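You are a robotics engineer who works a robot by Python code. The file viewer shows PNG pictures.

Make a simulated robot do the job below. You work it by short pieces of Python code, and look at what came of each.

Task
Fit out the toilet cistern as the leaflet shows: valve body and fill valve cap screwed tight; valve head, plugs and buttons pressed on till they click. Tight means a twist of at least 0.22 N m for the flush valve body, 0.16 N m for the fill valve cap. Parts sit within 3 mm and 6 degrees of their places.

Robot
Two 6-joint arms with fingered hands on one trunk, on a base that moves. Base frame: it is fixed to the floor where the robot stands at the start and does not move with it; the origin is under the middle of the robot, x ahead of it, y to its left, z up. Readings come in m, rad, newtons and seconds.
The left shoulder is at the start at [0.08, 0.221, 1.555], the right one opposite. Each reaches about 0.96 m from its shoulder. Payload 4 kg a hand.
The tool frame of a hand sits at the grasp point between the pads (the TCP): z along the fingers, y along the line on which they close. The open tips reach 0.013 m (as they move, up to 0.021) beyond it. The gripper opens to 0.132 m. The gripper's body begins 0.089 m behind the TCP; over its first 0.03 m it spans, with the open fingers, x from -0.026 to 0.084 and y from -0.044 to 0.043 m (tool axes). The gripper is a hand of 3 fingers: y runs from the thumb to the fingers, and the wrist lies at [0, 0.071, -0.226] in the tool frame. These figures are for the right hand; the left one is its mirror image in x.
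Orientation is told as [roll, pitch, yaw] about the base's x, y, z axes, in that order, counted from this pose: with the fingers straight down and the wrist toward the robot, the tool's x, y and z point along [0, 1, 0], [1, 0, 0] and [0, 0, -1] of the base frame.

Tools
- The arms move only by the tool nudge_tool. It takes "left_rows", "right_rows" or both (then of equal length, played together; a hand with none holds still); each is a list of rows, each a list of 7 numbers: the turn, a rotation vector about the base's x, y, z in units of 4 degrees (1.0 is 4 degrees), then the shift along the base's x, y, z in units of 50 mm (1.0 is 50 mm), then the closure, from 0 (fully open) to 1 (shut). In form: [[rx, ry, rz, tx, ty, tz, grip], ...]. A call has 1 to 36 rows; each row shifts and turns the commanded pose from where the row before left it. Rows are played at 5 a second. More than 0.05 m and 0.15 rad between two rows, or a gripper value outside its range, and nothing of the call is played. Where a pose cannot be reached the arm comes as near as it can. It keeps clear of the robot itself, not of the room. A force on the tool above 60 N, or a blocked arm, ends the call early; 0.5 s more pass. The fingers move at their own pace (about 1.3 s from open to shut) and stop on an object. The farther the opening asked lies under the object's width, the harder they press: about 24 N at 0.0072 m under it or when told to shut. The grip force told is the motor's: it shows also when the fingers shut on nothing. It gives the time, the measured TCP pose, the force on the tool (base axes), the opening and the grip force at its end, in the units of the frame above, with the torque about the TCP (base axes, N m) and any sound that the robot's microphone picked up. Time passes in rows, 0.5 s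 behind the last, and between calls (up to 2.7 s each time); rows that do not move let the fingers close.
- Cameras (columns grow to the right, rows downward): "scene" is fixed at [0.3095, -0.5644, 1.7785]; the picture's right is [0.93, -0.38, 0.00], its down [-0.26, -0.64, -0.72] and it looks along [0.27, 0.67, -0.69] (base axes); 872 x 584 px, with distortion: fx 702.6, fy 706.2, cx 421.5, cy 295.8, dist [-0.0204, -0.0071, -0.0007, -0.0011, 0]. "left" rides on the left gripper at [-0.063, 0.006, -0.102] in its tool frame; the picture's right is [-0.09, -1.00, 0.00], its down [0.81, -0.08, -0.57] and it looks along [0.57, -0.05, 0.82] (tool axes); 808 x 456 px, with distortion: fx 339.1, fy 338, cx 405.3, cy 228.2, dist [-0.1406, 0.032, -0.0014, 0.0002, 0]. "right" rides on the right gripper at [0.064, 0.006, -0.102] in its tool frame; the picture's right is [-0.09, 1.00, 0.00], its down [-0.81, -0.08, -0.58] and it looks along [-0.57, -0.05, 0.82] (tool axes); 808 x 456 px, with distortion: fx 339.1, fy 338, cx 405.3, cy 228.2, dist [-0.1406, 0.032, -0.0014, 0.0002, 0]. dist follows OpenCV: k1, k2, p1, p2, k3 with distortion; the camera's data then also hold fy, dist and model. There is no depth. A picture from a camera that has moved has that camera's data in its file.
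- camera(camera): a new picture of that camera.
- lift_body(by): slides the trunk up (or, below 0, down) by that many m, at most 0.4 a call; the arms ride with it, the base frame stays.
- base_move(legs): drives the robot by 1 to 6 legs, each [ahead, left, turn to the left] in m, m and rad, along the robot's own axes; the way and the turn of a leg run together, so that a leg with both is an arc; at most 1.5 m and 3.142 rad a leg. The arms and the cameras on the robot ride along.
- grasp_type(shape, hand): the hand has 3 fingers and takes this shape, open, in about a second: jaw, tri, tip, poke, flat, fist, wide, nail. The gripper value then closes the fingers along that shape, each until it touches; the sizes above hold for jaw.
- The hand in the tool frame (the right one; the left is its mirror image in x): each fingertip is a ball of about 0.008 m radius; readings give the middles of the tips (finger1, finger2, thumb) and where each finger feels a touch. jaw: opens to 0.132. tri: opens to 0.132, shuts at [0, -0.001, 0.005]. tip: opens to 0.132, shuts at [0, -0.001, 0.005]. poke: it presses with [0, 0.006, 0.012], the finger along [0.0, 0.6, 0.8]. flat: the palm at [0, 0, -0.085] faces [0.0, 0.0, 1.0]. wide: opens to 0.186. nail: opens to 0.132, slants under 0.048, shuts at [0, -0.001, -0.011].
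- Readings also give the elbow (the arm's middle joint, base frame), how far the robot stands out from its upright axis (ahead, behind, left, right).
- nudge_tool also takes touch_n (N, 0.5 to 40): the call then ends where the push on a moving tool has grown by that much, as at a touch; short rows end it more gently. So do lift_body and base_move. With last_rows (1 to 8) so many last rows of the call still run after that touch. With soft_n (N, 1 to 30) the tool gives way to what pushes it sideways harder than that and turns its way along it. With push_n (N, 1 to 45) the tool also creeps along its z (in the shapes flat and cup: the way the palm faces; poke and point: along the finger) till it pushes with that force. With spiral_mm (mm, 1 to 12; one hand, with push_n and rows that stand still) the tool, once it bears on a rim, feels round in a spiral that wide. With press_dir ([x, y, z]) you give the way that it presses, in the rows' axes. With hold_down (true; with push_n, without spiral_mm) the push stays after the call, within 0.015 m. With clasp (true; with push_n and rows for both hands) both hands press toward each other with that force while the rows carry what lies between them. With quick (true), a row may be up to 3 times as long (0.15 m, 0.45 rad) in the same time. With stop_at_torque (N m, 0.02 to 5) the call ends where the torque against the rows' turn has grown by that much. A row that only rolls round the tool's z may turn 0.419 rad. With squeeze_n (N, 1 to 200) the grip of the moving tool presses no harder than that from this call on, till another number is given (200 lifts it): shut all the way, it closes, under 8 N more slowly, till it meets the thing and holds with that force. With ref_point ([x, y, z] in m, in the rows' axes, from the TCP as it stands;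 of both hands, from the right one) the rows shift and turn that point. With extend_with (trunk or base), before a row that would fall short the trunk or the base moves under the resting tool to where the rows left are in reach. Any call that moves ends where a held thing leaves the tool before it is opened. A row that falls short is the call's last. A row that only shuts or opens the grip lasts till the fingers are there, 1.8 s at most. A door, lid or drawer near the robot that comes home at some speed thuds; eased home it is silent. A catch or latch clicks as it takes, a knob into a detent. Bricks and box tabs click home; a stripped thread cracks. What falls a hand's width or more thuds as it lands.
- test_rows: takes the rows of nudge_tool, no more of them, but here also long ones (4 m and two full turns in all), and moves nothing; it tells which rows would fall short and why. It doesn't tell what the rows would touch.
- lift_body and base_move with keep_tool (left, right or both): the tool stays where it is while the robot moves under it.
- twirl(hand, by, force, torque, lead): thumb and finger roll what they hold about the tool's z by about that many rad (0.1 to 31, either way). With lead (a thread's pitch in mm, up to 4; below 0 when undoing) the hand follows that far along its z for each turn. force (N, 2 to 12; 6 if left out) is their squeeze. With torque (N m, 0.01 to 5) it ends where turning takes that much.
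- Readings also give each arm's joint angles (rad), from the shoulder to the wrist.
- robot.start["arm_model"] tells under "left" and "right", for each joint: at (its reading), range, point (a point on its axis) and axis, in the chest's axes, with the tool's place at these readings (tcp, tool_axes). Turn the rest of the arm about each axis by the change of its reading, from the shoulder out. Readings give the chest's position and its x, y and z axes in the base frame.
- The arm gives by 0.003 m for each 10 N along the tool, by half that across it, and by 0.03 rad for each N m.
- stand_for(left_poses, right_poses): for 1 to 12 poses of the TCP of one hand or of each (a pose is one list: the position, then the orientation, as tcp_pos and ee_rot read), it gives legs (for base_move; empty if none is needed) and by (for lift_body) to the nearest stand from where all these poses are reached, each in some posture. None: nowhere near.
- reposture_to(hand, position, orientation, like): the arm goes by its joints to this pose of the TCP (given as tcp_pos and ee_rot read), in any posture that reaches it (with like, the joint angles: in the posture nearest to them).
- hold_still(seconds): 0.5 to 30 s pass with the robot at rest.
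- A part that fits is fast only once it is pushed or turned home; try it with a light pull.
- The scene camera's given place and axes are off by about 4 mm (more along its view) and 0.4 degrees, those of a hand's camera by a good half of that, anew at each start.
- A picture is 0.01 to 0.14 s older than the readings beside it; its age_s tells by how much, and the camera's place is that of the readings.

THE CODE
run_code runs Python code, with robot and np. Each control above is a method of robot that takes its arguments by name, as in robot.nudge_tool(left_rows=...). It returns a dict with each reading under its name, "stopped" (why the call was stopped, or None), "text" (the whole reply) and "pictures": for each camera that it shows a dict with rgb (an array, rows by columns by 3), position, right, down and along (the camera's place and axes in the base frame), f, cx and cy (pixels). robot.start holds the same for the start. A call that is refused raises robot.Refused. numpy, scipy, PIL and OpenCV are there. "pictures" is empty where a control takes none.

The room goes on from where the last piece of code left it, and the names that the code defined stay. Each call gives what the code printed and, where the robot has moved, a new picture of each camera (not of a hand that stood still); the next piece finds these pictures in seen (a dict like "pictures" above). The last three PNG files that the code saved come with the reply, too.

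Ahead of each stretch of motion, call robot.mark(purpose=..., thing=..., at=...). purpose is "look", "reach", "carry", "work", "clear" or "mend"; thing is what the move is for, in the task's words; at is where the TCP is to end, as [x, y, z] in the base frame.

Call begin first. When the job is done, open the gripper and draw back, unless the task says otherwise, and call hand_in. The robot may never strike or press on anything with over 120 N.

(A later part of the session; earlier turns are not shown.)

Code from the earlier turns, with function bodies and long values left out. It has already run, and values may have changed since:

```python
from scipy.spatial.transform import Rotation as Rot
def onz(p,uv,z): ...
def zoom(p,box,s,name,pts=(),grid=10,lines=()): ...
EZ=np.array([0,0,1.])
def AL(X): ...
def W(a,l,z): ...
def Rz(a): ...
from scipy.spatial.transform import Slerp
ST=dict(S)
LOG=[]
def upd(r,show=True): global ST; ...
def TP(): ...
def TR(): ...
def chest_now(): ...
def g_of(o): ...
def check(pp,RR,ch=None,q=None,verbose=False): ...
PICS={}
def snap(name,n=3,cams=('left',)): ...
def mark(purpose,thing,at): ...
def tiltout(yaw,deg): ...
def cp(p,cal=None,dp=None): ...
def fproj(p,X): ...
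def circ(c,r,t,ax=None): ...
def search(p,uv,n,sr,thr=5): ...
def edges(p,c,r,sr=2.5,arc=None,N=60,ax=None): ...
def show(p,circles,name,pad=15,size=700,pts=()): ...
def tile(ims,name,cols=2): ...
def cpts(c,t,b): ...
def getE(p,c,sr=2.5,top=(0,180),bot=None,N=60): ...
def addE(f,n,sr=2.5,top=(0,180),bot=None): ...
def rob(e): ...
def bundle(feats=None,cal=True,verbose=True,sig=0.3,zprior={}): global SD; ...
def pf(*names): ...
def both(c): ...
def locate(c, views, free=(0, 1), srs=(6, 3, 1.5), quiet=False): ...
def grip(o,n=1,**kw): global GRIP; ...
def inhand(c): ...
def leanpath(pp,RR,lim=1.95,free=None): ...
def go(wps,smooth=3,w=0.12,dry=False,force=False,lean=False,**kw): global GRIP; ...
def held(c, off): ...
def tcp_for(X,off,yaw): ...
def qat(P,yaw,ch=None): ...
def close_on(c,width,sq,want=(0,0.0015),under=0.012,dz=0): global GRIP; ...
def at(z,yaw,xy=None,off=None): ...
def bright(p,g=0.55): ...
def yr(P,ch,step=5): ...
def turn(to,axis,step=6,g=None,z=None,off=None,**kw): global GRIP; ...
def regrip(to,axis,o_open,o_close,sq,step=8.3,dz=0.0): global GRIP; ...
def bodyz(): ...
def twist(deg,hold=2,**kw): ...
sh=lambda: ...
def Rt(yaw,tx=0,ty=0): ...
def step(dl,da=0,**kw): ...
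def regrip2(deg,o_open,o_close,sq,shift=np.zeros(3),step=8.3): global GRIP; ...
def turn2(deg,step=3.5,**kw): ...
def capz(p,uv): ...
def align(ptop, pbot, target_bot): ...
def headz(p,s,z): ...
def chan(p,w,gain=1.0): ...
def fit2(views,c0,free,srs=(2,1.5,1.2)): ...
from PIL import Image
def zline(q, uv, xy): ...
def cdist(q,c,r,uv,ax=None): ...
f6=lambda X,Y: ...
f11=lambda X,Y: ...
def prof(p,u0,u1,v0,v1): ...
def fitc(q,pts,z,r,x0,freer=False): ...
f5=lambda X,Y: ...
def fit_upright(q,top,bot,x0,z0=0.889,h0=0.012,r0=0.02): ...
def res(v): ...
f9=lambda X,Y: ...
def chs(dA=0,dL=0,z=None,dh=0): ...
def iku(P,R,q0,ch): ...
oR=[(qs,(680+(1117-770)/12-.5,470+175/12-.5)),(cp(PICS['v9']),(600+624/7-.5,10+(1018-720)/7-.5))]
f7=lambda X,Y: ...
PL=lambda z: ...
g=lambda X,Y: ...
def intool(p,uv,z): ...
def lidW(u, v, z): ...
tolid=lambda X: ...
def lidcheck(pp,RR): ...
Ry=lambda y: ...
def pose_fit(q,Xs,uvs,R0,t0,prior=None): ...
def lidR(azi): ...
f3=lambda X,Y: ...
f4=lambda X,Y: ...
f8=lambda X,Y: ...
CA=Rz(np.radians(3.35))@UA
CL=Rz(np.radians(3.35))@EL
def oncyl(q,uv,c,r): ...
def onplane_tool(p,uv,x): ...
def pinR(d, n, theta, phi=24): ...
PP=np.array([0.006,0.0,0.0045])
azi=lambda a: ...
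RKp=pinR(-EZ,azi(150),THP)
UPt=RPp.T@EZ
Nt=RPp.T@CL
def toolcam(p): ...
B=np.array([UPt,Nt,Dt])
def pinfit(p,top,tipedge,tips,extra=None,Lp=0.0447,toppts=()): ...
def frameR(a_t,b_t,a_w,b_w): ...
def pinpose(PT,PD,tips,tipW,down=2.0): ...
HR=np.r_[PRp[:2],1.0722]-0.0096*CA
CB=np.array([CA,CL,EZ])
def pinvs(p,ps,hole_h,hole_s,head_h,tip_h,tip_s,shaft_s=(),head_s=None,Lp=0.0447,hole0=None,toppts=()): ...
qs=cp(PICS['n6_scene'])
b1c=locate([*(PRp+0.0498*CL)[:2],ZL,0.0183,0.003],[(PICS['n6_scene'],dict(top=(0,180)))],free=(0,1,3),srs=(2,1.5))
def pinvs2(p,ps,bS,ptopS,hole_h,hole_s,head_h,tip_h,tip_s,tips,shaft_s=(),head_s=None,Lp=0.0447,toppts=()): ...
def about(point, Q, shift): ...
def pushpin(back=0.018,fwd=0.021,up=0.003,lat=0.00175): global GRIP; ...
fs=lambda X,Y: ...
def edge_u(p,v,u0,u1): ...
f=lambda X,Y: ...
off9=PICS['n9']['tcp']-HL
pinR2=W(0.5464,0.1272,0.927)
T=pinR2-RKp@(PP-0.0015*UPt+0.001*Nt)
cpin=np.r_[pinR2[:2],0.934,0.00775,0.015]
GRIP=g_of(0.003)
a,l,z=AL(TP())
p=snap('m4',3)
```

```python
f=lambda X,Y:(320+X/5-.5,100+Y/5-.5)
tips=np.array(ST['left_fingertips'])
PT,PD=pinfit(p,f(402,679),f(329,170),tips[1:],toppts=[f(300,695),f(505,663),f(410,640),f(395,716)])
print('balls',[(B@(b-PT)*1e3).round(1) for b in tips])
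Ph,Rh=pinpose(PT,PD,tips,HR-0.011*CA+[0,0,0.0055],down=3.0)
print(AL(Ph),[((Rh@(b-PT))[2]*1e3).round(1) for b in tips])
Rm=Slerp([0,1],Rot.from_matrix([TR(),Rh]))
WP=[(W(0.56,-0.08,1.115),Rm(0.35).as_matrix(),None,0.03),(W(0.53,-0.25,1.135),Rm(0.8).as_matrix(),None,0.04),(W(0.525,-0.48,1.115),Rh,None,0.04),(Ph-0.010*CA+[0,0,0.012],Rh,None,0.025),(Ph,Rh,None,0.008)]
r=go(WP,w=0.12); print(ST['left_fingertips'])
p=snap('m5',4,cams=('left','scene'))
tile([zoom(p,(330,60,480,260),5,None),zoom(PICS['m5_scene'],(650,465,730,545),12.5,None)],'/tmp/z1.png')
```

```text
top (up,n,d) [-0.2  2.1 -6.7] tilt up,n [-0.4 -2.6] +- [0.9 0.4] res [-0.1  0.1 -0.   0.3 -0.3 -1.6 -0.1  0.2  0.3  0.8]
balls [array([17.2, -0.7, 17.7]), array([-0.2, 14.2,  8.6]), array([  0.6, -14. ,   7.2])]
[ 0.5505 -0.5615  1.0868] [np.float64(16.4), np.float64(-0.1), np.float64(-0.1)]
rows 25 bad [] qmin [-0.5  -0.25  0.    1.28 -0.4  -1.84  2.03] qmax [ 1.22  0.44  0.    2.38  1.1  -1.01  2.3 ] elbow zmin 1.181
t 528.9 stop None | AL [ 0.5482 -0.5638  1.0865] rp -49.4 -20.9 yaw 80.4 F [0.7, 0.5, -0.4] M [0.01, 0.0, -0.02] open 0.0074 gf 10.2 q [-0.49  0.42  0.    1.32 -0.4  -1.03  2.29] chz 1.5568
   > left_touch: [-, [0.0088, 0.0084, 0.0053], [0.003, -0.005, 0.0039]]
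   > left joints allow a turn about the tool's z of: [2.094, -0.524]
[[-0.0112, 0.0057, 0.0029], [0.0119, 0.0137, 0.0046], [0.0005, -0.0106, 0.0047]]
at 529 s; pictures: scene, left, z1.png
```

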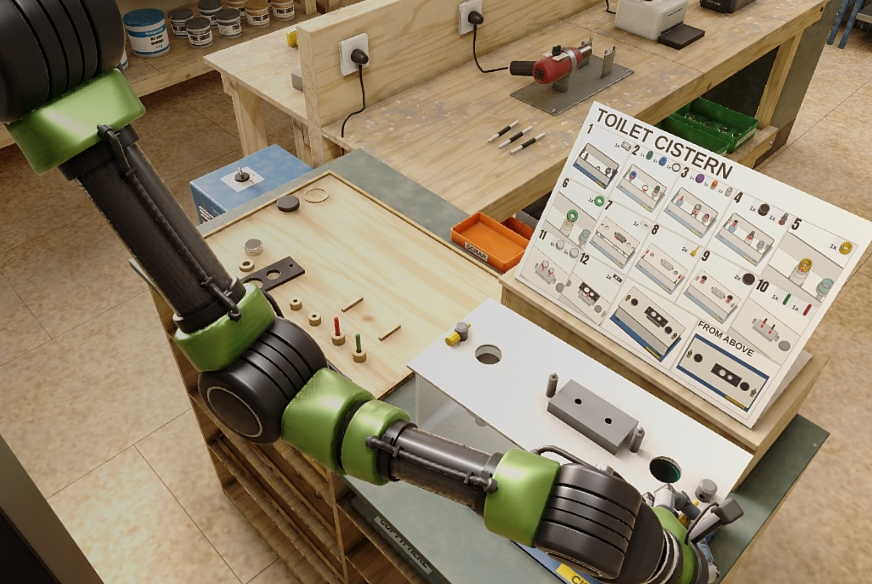

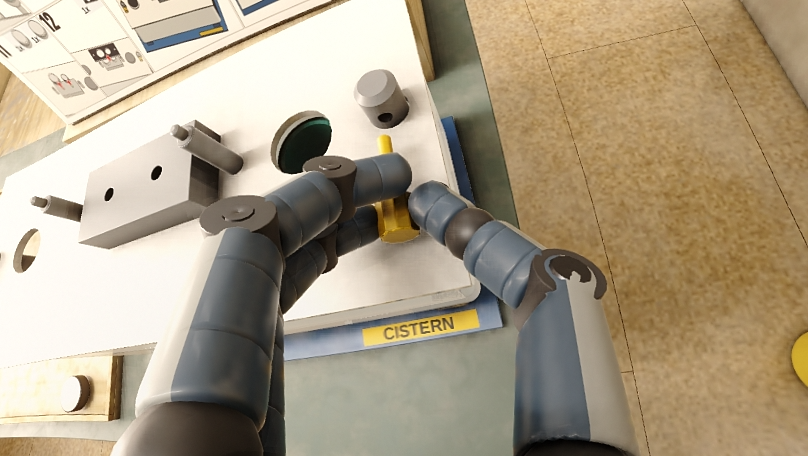

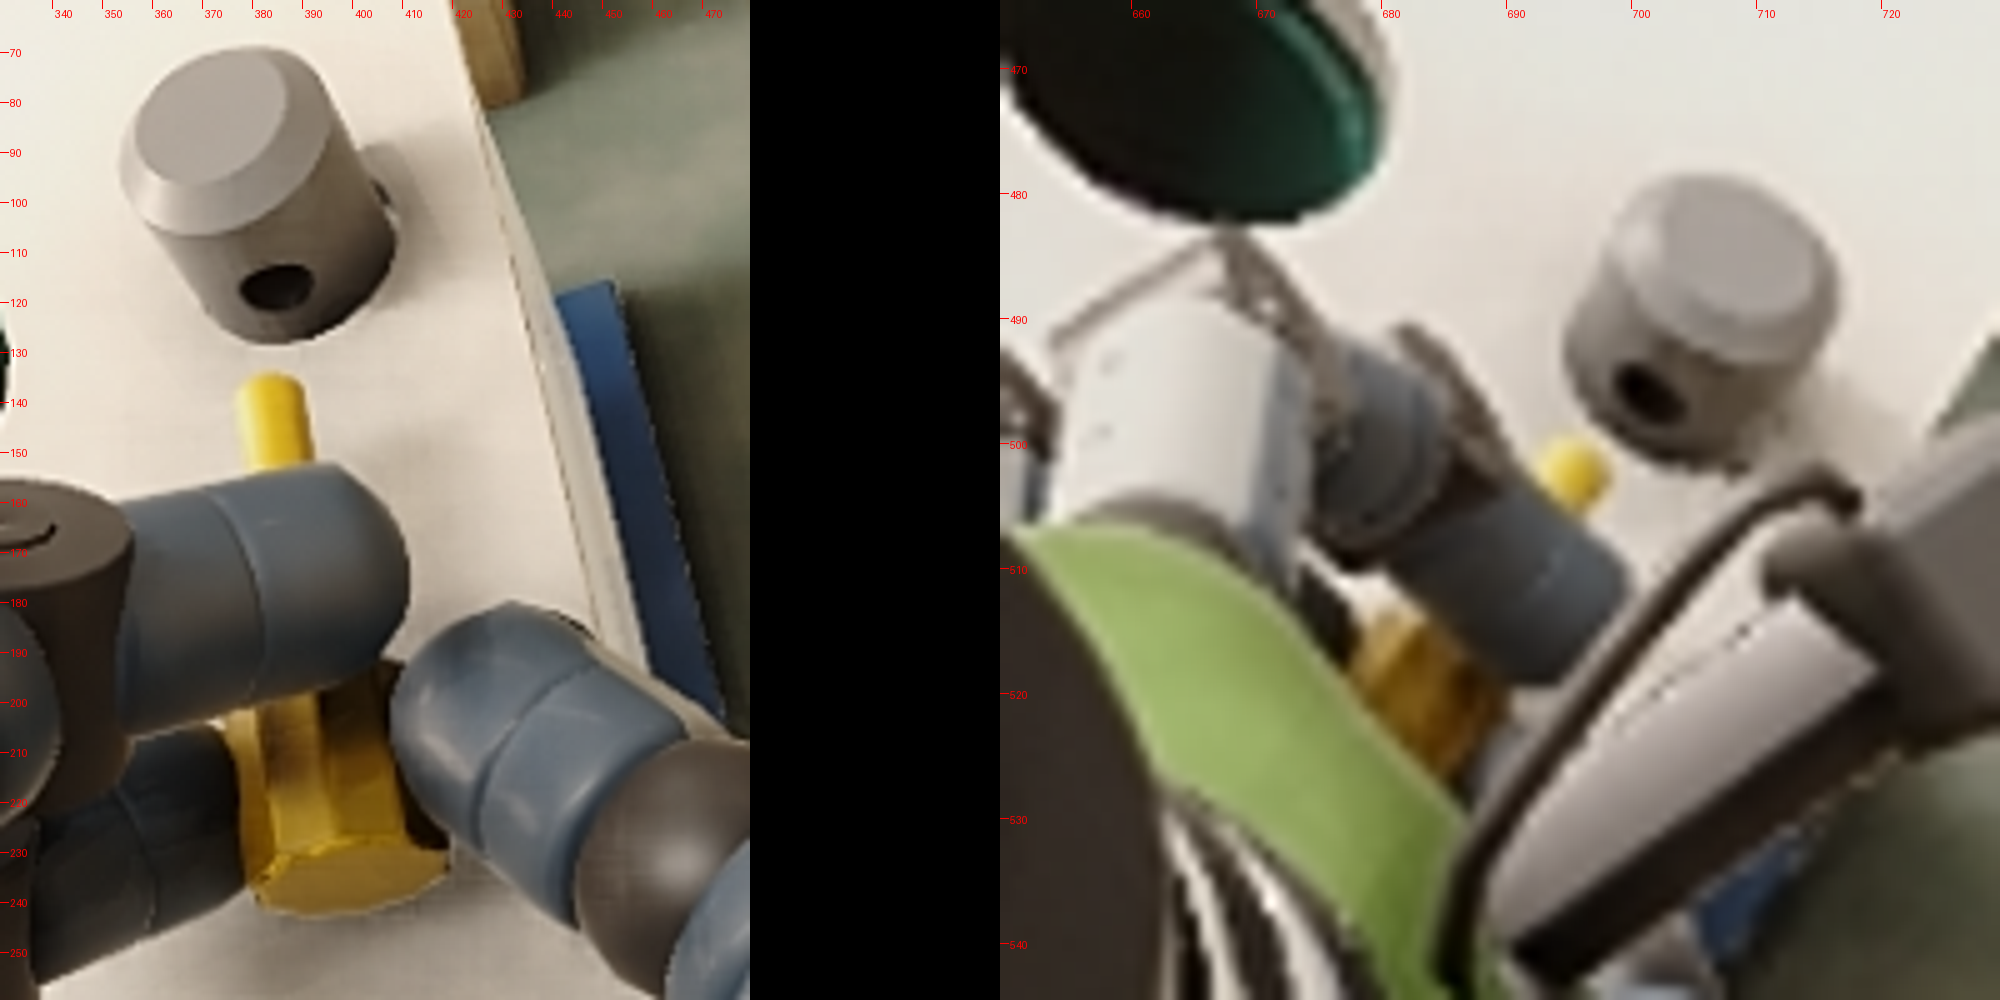

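```python
f=lambda X,Y:(330+X/5-.5,60+Y/5-.5); fs=lambda X,Y:(650+(X-1000)/12.5-.5,465+Y/12.5-.5)
ptopR=np.r_[onz(qs,oR[0][1],1.0848),0.0069,0.01]
bh=locate(b1c,[(p,dict(top=(0,180)))],free=(0,1,2),srs=(8,4,2,1.2)); tt=locate(ptopR,[(p,dict(top=(0,180)))],free=(0,1,2),srs=(8,4,2,1.2))
print(AL(b1c[:3]),AL(ptopR[:3]))
tile([show(p,[bh],None),show(p,[tt],None)],'/tmp/z1.png')
tips=np.array(ST['left_fingertips'])
dE,dv,Ew=pinvs2(p,PICS['m5_scene'],b1c,ptopR,f(277,287),fs(1651,397),f(351,877),f(270,372),fs(1588,440),tips[1:],toppts=[f(249,893),f(452,858),f(360,840),f(345,915)])
```

```text
loc [ 0.6044 -0.5063  1.0647] d 36.7 h 3.0 n 53 med 0.10
loc [ 0.6076 -0.5549  1.0851] d 13.8 h 10.0 n 58 med 0.08
[ 0.6056 -0.504   1.0635] [ 0.6084 -0.5532  1.0848]
off [-1.8 -1.9  1.2] hole hand [ 0.599  -0.5538  1.072 ] scene [ 0.5991 -0.5543  1.0711]
hand  tip - hole (A,L,z) mm [-13.7   0.3   5.5] +- [0.6 0.6 1.1] slant L,z deg [ 1.1 -4.2] +- [0.4 1.1] Lp 44.4 res [ 0.2  0.7  0.1 -0.3 -0.5  0.   0.  -0.5 -0.7 -0.8 -0.4 -2.1 -0.7]
scene tip - hole (A,L,z) mm [-12.9   0.8   4.1] +- [0.6 0.5 1. ] slant L,z deg [ 1.2 -3.9] +- [0.4 1.1] Lp 44.7 res [ 0.3  0.5 -0.4  0.4  0.1  1.3  0.2 -0.1 -0.5 -0.6  0.  -2.7 -0.3]
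ball z over lid [np.float64(15.5), np.float64(14.8)]
at 529 s; pictures: z1.png
```

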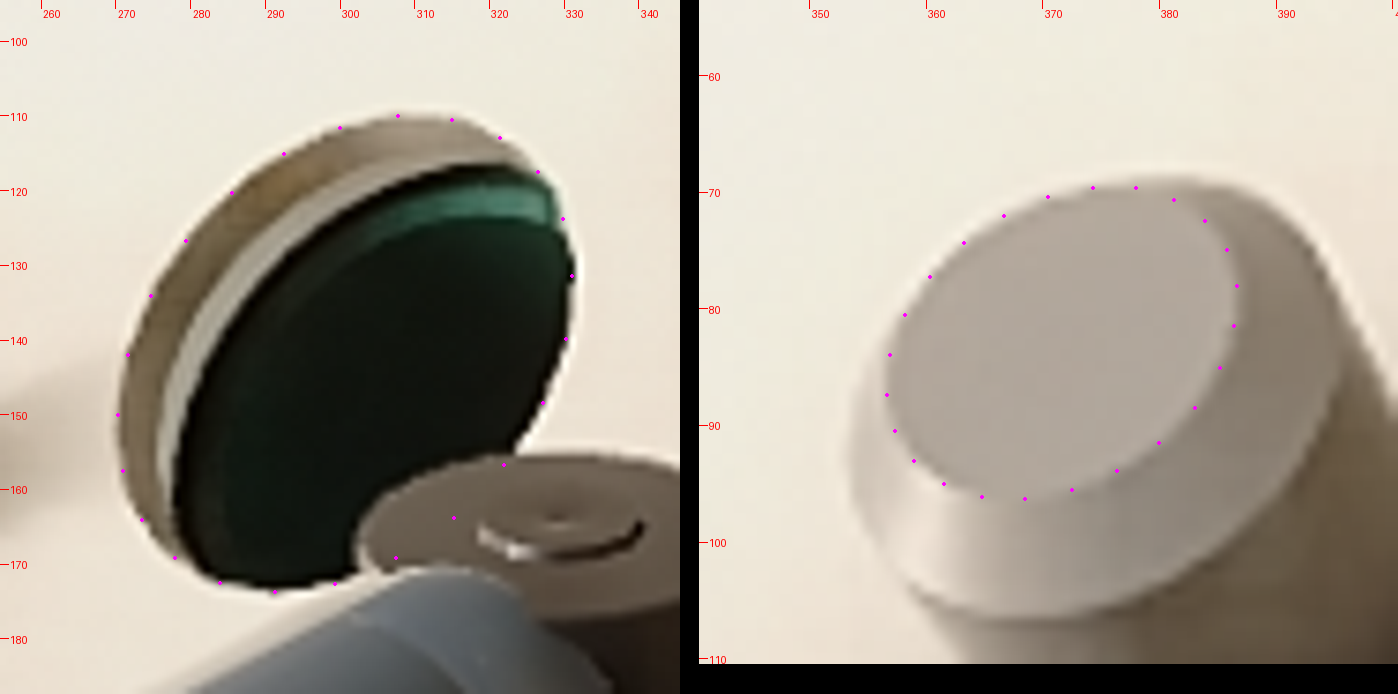

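```python
P1,R1=about(Ew,Rz(np.radians(-1.0)),CB.T@np.array([0.0105,-0.0007,-0.0040]))
r=go([(P1,R1,None,0.004)],smooth=1,touch_n=2.5)
p=snap('m6',3,cams=('left','scene'))
tile([zoom(p,(350,75,450,195),8,None),zoom(PICS['m6_scene'],(670,470,730,535),14,None)],'/tmp/z1.png')
```

```text
rows 3 bad [] qmin [-0.49  0.43  0.    1.29 -0.4  -1.02  2.26] qmax [-0.47  0.43  0.    1.3  -0.37 -1.    2.3 ] elbow zmin 1.232
t 530.1 stop None | AL [ 0.5589 -0.5623  1.0833] rp -49.5 -20.9 yaw 79.6 F [-0.3, -0.1, -0.6] M [0.03, 0.0, 0.02] open 0.0075 gf 10.1 q [-0.47  0.42  0.    1.31 -0.37 -1.01  2.26] chz 1.5568
   > left_touch: [-, [0.0091, 0.0085, 0.0046], [0.0038, -0.0046, 0.0037]]
   > left joints allow a turn about the tool's z of: [1.92, -0.524]
at 530 s; pictures: scene, left, z1.png
```

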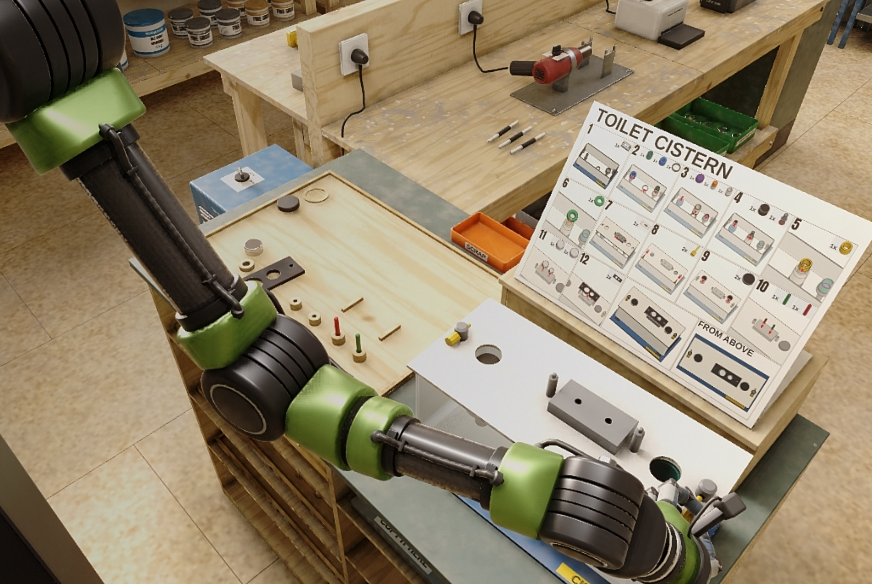

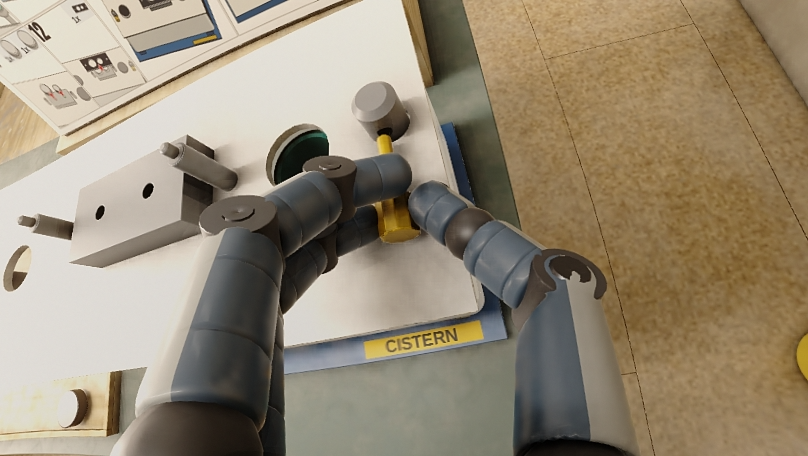

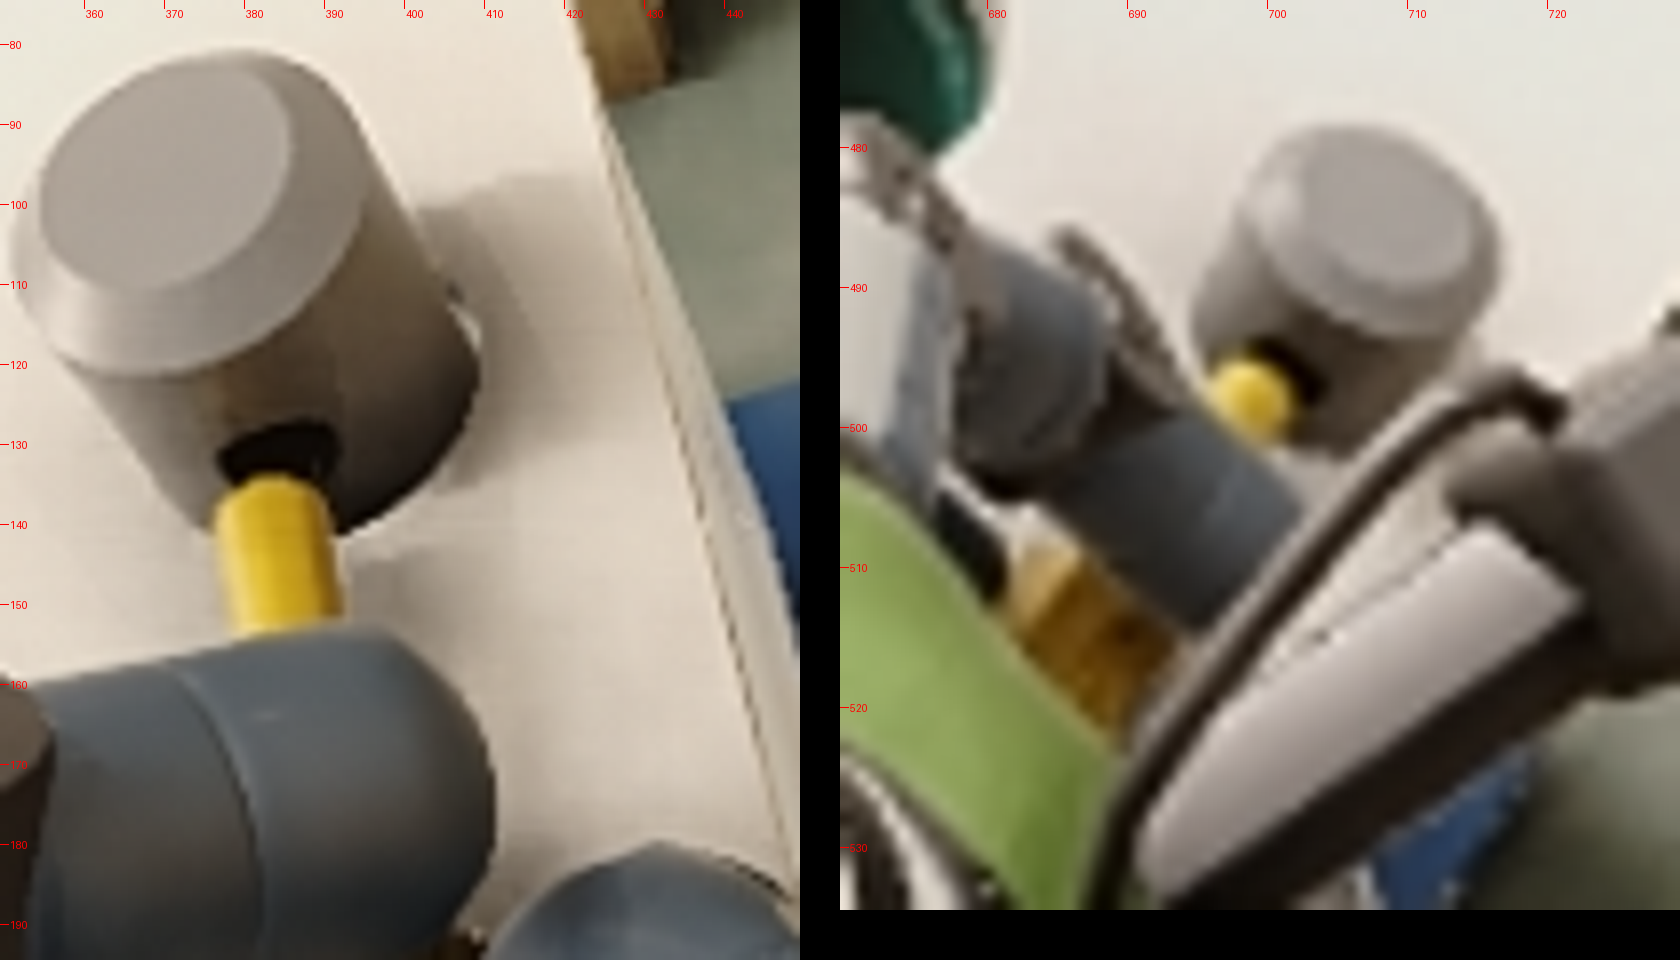

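```python
P=TP()
P1=P+0.0015*CA-0.0007*EZ-0.0006*CL
r=go([(P1,None,None,0.0015),(P1+0.006*CA,None,None,0.0015),(P1+0.021*CA-0.0009*EZ,None,None,0.002)],smooth=1,touch_n=4)
p=snap('m7',3,cams=('left','scene'))
tile([zoom(p,(340,85,460,255),6,None),zoom(PICS['m7_scene'],(670,470,730,535),14,None)],'/tmp/z1.png')
```

```text
rows 13 bad [] qmin [-0.47  0.43  0.    1.25 -0.37 -1.    2.22] qmax [-0.43  0.45  0.    1.29 -0.35 -0.97  2.26] elbow zmin 1.232
t 533.2 stop None | AL [ 0.5817 -0.5633  1.082 ] rp -49.5 -20.9 yaw 79.6 F [-1.0, -1.1, 2.7] M [-0.01, -0.03, -0.03] open 0.0066 gf 9.8 q [-0.43  0.44  0.    1.27 -0.35 -0.98  2.22] chz 1.5571
   > left_touch: [-, [0.01, 0.009, 0.005], [0.0037, -0.0061, 0.0076]]
   > left joints allow a turn about the tool's z of: [1.92, -0.524]
at 533 s; pictures: scene, left, z1.png
```

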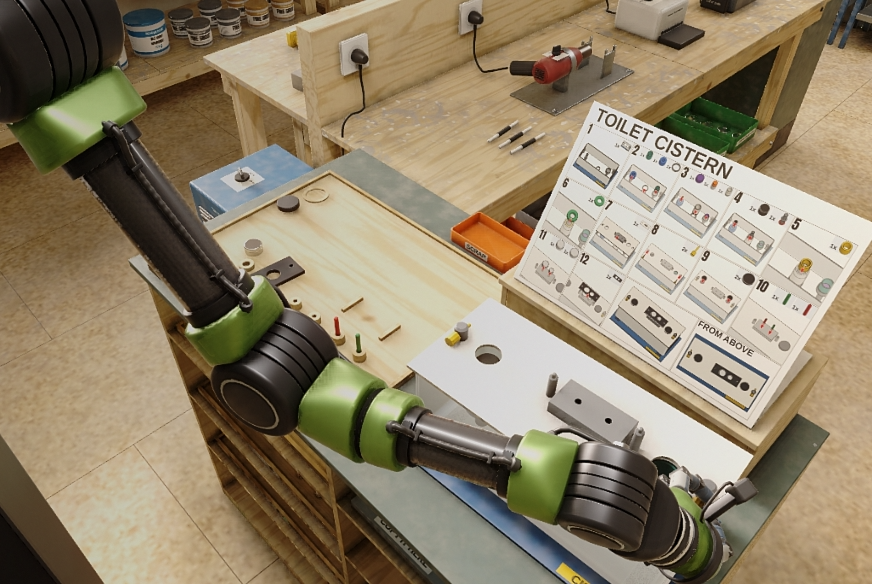

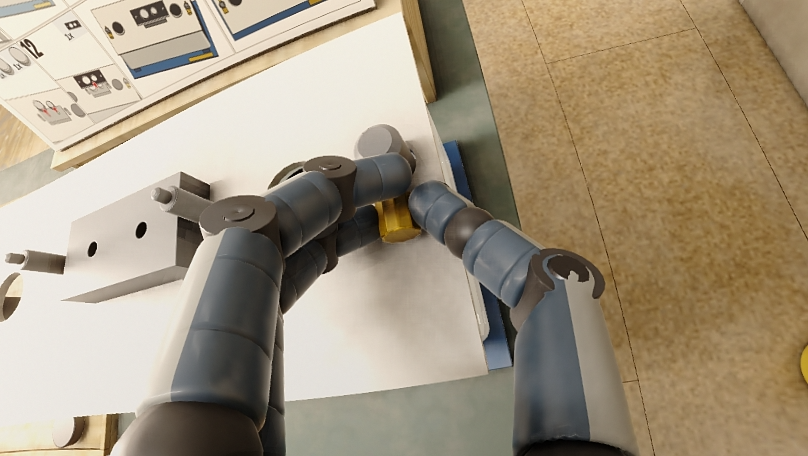

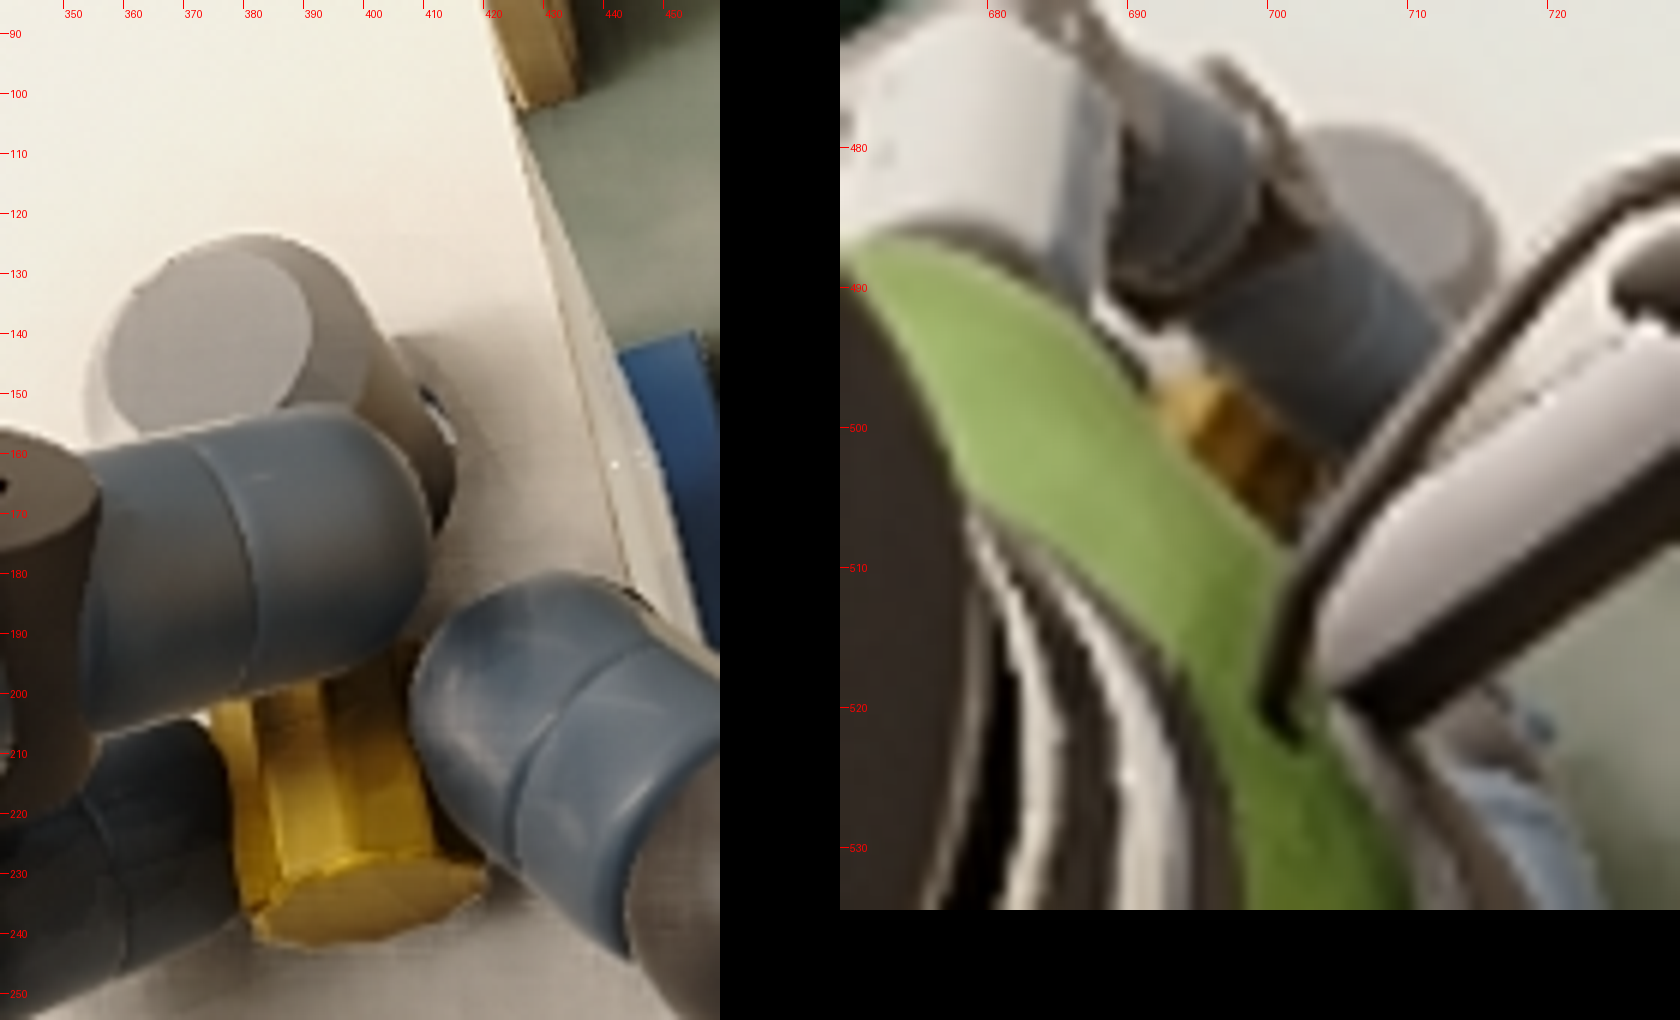

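```python
q=cp(p); tR=ptopR.copy(); tR[:3]=onz(q,(373.8,141.6),1.0848+0.0012); R=TR(); P=TP()
tips=np.array(ST['left_fingertips']); print([(CB@(P+R@b-tR[:3])*1e3).round(1) for b in tips])
print('end face',(CB@(onz(q,(400.3,234.6),tR[2]-0.0112)-tR[:3])*1e3).round(1))
th_t=np.array([0.0003,-0.0125,0.004]); cur=CB@(P+R@th_t-tR[:3]); print(cur*1e3)
row=lambda d,g:[0,0,0,*map(float,np.array(d)/0.05),g]
go_=g_of(0.017); g2=g_of(0.008); back=0.018; lat=-cur[1]
mark('work','pin',P+lat*CL)
upd(robot.nudge_tool(left_rows=[row(0.0008*EZ,go_),row(0.0022*EZ,go_),row(-back/2*CA,go_),row(-back/2*CA,go_),row(lat/2*CL,g2),row(lat/2*CL-0.001*EZ,g2)],squeeze_n=8)); GRIP=g2
p=snap('m8',3); q=cp(p)
tR=locate(np.r_[tR[:3],0.0069,0.01],[(p,dict(top=(0,180)))],free=(0,1),srs=(8,4,2,1.2))
tips=np.array(ST['left_fingertips']); print([(CB@(TP()+TR()@b-tR[:3])*1e3).round(1) for b in tips])
zoom(p,(340,70,480,240),6,'/tmp/z1.png')
```

```text
[array([-16.6,  -6.3,   4.2]), array([-26.5,  10.7, -10.4]), array([-25.4, -16.1, -11. ])]
end face [-34.3  -0.8 -11.2]
[-26.241  -17.9343 -11.1015]
t 535.4 stop None | AL [ 0.5641 -0.5557  1.0851] rp -50.0 -20.0 yaw 79.6 F [12.7, -13.6, 3.3] M [-0.38, -0.29, 0.02] open 0.0173 gf 7.8 q [-0.46  0.38  0.    1.38 -0.36 -1.01  2.23] chz 1.556
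   > left_touch: [-, -, [0.0048, -0.027, 0.0163]]
   > left joints allow a turn about the tool's z of: [2.269, -0.524]
loc [ 0.6073 -0.5553  1.086 ] d 13.8 h 10.0 n 60 med 0.18
[array([-31.5,   6.1,   9.1]), array([-45.1,  16.9,  -8.1]), array([-43.7, -21.1, -12.7])]
at 537 s; pictures: scene, left, z1.png
```

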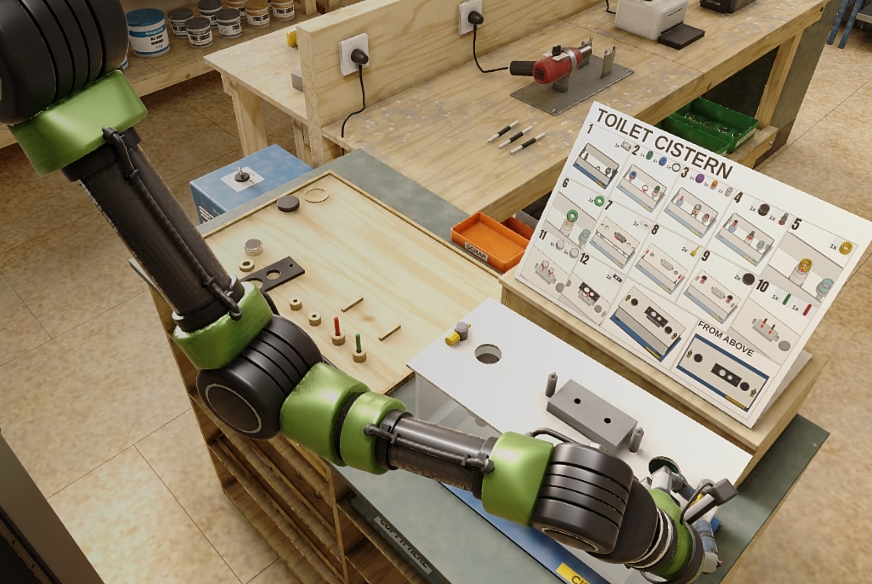

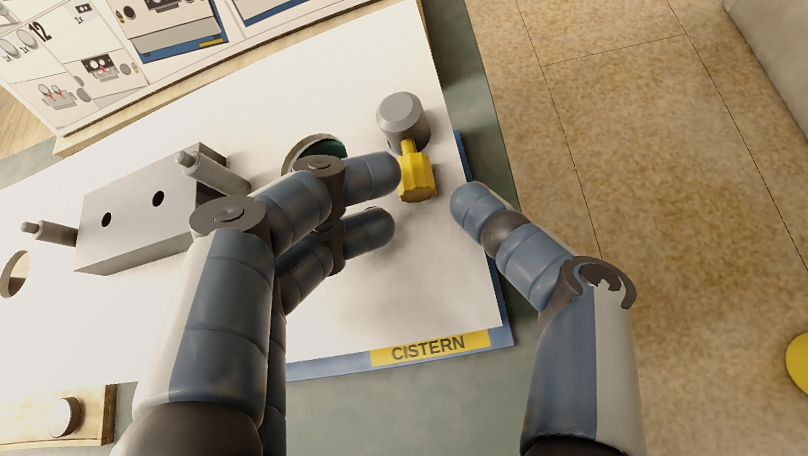

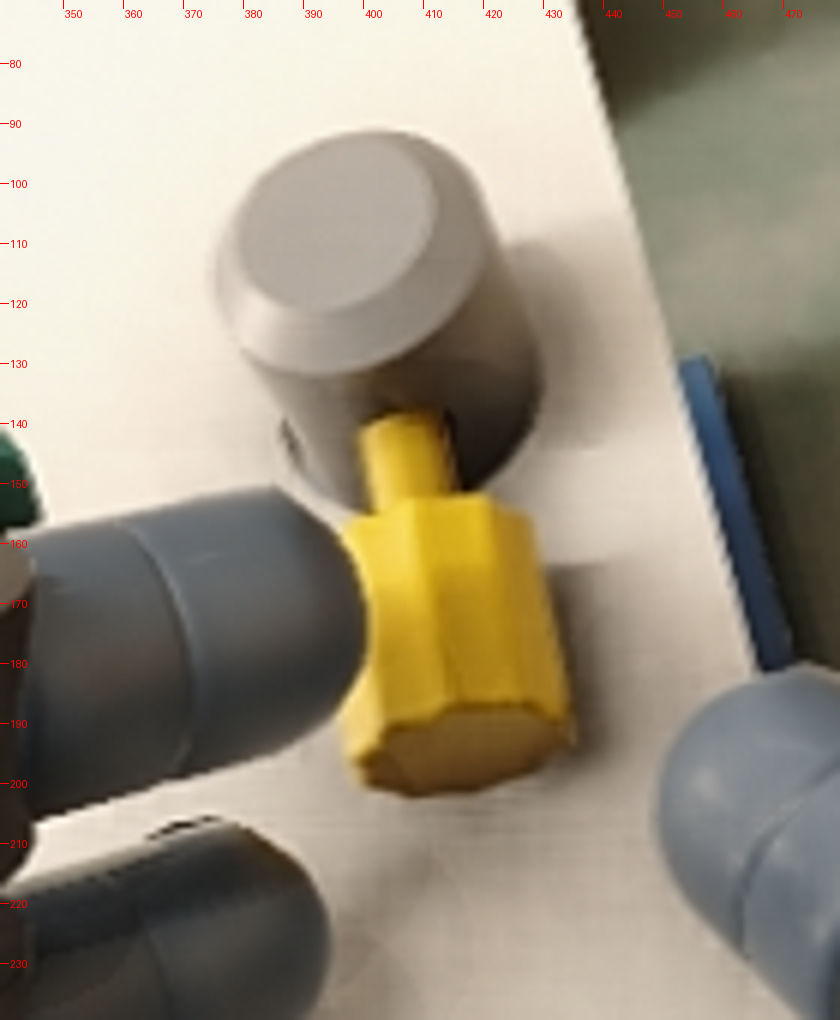

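```python
import inspect
import dis
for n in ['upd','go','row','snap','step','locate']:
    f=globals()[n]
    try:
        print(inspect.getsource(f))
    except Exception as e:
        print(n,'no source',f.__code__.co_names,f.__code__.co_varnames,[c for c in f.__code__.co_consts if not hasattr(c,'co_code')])
print(TP(),AL(TP()));print(TR())
print('CA',CA,'CL',CL,'tR',tR)
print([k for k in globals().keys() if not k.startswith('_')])
```

```text
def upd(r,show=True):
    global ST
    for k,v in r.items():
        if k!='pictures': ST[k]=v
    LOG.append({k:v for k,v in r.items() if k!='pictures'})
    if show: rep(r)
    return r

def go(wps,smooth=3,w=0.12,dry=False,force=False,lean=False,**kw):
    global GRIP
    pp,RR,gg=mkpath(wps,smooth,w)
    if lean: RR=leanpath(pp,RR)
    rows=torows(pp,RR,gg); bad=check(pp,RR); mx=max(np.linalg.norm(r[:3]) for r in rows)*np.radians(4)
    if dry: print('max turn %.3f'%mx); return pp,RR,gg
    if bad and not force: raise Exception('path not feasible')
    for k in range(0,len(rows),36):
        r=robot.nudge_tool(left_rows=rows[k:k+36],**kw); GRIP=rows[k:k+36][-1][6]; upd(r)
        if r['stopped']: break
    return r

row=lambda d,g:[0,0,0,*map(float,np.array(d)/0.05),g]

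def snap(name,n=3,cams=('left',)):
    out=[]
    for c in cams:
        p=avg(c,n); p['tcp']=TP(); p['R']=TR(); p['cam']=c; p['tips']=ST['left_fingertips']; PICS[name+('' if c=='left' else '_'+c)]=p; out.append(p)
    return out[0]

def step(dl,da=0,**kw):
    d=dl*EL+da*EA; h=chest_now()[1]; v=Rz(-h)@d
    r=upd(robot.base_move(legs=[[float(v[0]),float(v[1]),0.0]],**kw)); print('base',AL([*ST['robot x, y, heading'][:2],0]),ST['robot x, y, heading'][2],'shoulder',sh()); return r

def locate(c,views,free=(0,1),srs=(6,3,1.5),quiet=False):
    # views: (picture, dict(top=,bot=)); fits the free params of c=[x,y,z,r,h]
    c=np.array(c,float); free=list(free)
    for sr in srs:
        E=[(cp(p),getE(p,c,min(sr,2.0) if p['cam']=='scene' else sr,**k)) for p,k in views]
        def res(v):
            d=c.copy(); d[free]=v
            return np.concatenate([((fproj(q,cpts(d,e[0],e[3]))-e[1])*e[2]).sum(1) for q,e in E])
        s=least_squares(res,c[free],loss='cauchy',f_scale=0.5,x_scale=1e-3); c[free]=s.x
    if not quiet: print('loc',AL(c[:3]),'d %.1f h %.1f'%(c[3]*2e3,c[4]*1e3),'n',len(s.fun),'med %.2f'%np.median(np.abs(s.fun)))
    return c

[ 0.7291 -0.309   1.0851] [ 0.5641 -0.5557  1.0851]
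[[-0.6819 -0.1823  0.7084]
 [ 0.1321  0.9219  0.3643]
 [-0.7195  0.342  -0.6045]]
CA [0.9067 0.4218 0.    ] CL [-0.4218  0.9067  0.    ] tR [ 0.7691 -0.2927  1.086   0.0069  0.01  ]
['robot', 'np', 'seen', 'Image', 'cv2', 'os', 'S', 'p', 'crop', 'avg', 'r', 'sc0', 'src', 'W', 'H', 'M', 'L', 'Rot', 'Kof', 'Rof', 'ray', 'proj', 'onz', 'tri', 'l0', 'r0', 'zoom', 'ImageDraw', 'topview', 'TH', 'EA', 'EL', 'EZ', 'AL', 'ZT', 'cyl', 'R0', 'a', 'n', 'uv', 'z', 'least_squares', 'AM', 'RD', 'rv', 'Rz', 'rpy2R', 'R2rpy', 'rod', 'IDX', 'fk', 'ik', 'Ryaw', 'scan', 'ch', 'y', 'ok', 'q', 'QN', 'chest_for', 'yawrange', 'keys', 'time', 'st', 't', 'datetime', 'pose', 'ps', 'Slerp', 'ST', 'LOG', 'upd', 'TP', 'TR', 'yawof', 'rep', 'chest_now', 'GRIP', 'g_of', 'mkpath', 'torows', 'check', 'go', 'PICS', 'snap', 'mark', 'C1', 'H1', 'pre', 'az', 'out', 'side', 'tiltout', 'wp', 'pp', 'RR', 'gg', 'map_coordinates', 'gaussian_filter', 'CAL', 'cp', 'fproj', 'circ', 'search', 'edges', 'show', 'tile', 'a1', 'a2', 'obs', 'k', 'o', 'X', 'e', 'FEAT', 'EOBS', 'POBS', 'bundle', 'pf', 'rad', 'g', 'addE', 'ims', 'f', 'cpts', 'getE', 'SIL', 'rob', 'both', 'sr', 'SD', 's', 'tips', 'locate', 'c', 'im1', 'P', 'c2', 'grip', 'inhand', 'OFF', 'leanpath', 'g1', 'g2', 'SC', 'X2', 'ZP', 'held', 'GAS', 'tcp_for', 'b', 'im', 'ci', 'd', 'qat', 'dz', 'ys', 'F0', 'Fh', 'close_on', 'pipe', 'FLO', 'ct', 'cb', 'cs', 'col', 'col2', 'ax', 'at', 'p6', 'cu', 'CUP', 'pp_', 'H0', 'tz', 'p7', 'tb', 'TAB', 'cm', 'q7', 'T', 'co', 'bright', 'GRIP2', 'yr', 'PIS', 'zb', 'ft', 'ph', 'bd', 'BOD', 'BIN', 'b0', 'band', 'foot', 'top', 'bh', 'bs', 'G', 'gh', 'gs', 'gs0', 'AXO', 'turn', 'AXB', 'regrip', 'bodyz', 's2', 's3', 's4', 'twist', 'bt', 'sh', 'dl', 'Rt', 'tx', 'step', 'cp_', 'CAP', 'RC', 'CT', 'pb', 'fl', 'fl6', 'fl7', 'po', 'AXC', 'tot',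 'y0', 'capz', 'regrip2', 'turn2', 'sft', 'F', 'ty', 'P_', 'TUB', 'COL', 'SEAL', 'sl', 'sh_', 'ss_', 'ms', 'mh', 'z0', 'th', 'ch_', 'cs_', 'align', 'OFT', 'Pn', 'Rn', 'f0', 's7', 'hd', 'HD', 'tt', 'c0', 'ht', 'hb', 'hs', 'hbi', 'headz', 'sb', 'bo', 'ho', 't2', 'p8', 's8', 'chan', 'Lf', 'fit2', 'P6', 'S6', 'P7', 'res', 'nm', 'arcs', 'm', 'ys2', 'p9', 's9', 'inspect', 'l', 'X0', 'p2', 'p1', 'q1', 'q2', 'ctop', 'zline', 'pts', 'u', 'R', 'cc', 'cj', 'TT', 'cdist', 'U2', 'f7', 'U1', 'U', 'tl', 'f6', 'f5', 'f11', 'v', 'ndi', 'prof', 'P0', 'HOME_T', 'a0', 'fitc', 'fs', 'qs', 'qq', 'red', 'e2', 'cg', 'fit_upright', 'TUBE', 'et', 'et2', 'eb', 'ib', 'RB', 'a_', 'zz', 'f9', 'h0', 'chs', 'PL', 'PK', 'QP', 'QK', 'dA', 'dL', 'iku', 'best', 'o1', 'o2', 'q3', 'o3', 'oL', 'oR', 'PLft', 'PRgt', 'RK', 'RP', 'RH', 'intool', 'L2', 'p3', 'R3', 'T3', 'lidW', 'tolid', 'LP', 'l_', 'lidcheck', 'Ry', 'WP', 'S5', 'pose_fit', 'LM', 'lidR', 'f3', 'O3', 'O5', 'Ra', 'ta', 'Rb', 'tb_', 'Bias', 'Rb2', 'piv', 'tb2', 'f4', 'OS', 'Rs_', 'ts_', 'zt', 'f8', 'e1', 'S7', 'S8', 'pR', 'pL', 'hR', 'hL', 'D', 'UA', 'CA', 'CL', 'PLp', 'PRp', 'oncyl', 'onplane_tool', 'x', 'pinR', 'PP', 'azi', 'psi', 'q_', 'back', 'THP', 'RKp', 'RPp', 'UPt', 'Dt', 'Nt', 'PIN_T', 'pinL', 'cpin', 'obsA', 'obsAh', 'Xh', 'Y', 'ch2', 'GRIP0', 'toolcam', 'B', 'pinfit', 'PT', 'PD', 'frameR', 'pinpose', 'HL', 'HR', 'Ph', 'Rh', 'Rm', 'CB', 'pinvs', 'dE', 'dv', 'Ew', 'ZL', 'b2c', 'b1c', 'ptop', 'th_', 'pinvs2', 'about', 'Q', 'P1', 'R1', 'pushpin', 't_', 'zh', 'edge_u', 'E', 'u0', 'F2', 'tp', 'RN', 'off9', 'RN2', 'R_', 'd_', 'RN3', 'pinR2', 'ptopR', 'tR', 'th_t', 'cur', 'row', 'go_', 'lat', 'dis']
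at 537 s; pictures: none, as the robot has not moved
```

```python
snap('hk',3,cams=('left','scene'))
p=PICS['hk']; s=PICS['hk_scene']
Image.fromarray(bright(p,0.7)['rgb']).resize((1212,684)).save('a.png')
u=fproj(cp(s),tR[None,:3])[0]; print(u)
zoom(s,(u[0]-110,u[1]-70,min(872,u[0]+70),min(584,u[1]+70)),6,'b.png')
for r in LOG[-5:]:
    print(r.get('time'),r.get('stopped'),r['left_tcp_pos'],r['left_force'],r['left_opening'],r['left_fingertips'])
```

```text
[709.8361 485.2461]
522.9 None [0.5451, 0.223, 1.0406] [0.0, 0.7, -1.8] 0.0083 [[-0.012, 0.0095, 0.0038], [0.0119, 0.0152, 0.0063], [0.0005, -0.0106, 0.0047]]
528.9 None [0.7173, -0.3224, 1.0865] [0.7, 0.5, -0.4] 0.0074 [[-0.0112, 0.0057, 0.0029], [0.0119, 0.0137, 0.0046], [0.0005, -0.0106, 0.0047]]
530.1 None [0.7267, -0.3171, 1.0833] [-0.3, -0.1, -0.6] 0.0075 [[-0.0112, 0.0057, 0.0029], [0.0119, 0.0137, 0.0046], [0.0005, -0.0106, 0.0047]]
533.2 None [0.7482, -0.3096, 1.082] [-1.0, -1.1, 2.7] 0.0066 [[-0.0112, 0.0057, 0.0029], [0.0119, 0.0137, 0.0046], [0.0005, -0.0106, 0.0047]]
535.4 None [0.7291, -0.309, 1.0851] [12.7, -13.6, 3.3] 0.0173 [[-0.0121, 0.0097, 0.0033], [0.0123, 0.0106, 0.0032], [-0.0006, -0.0253, 0.006]]
at 542 s; pictures: a.png, b.png
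```

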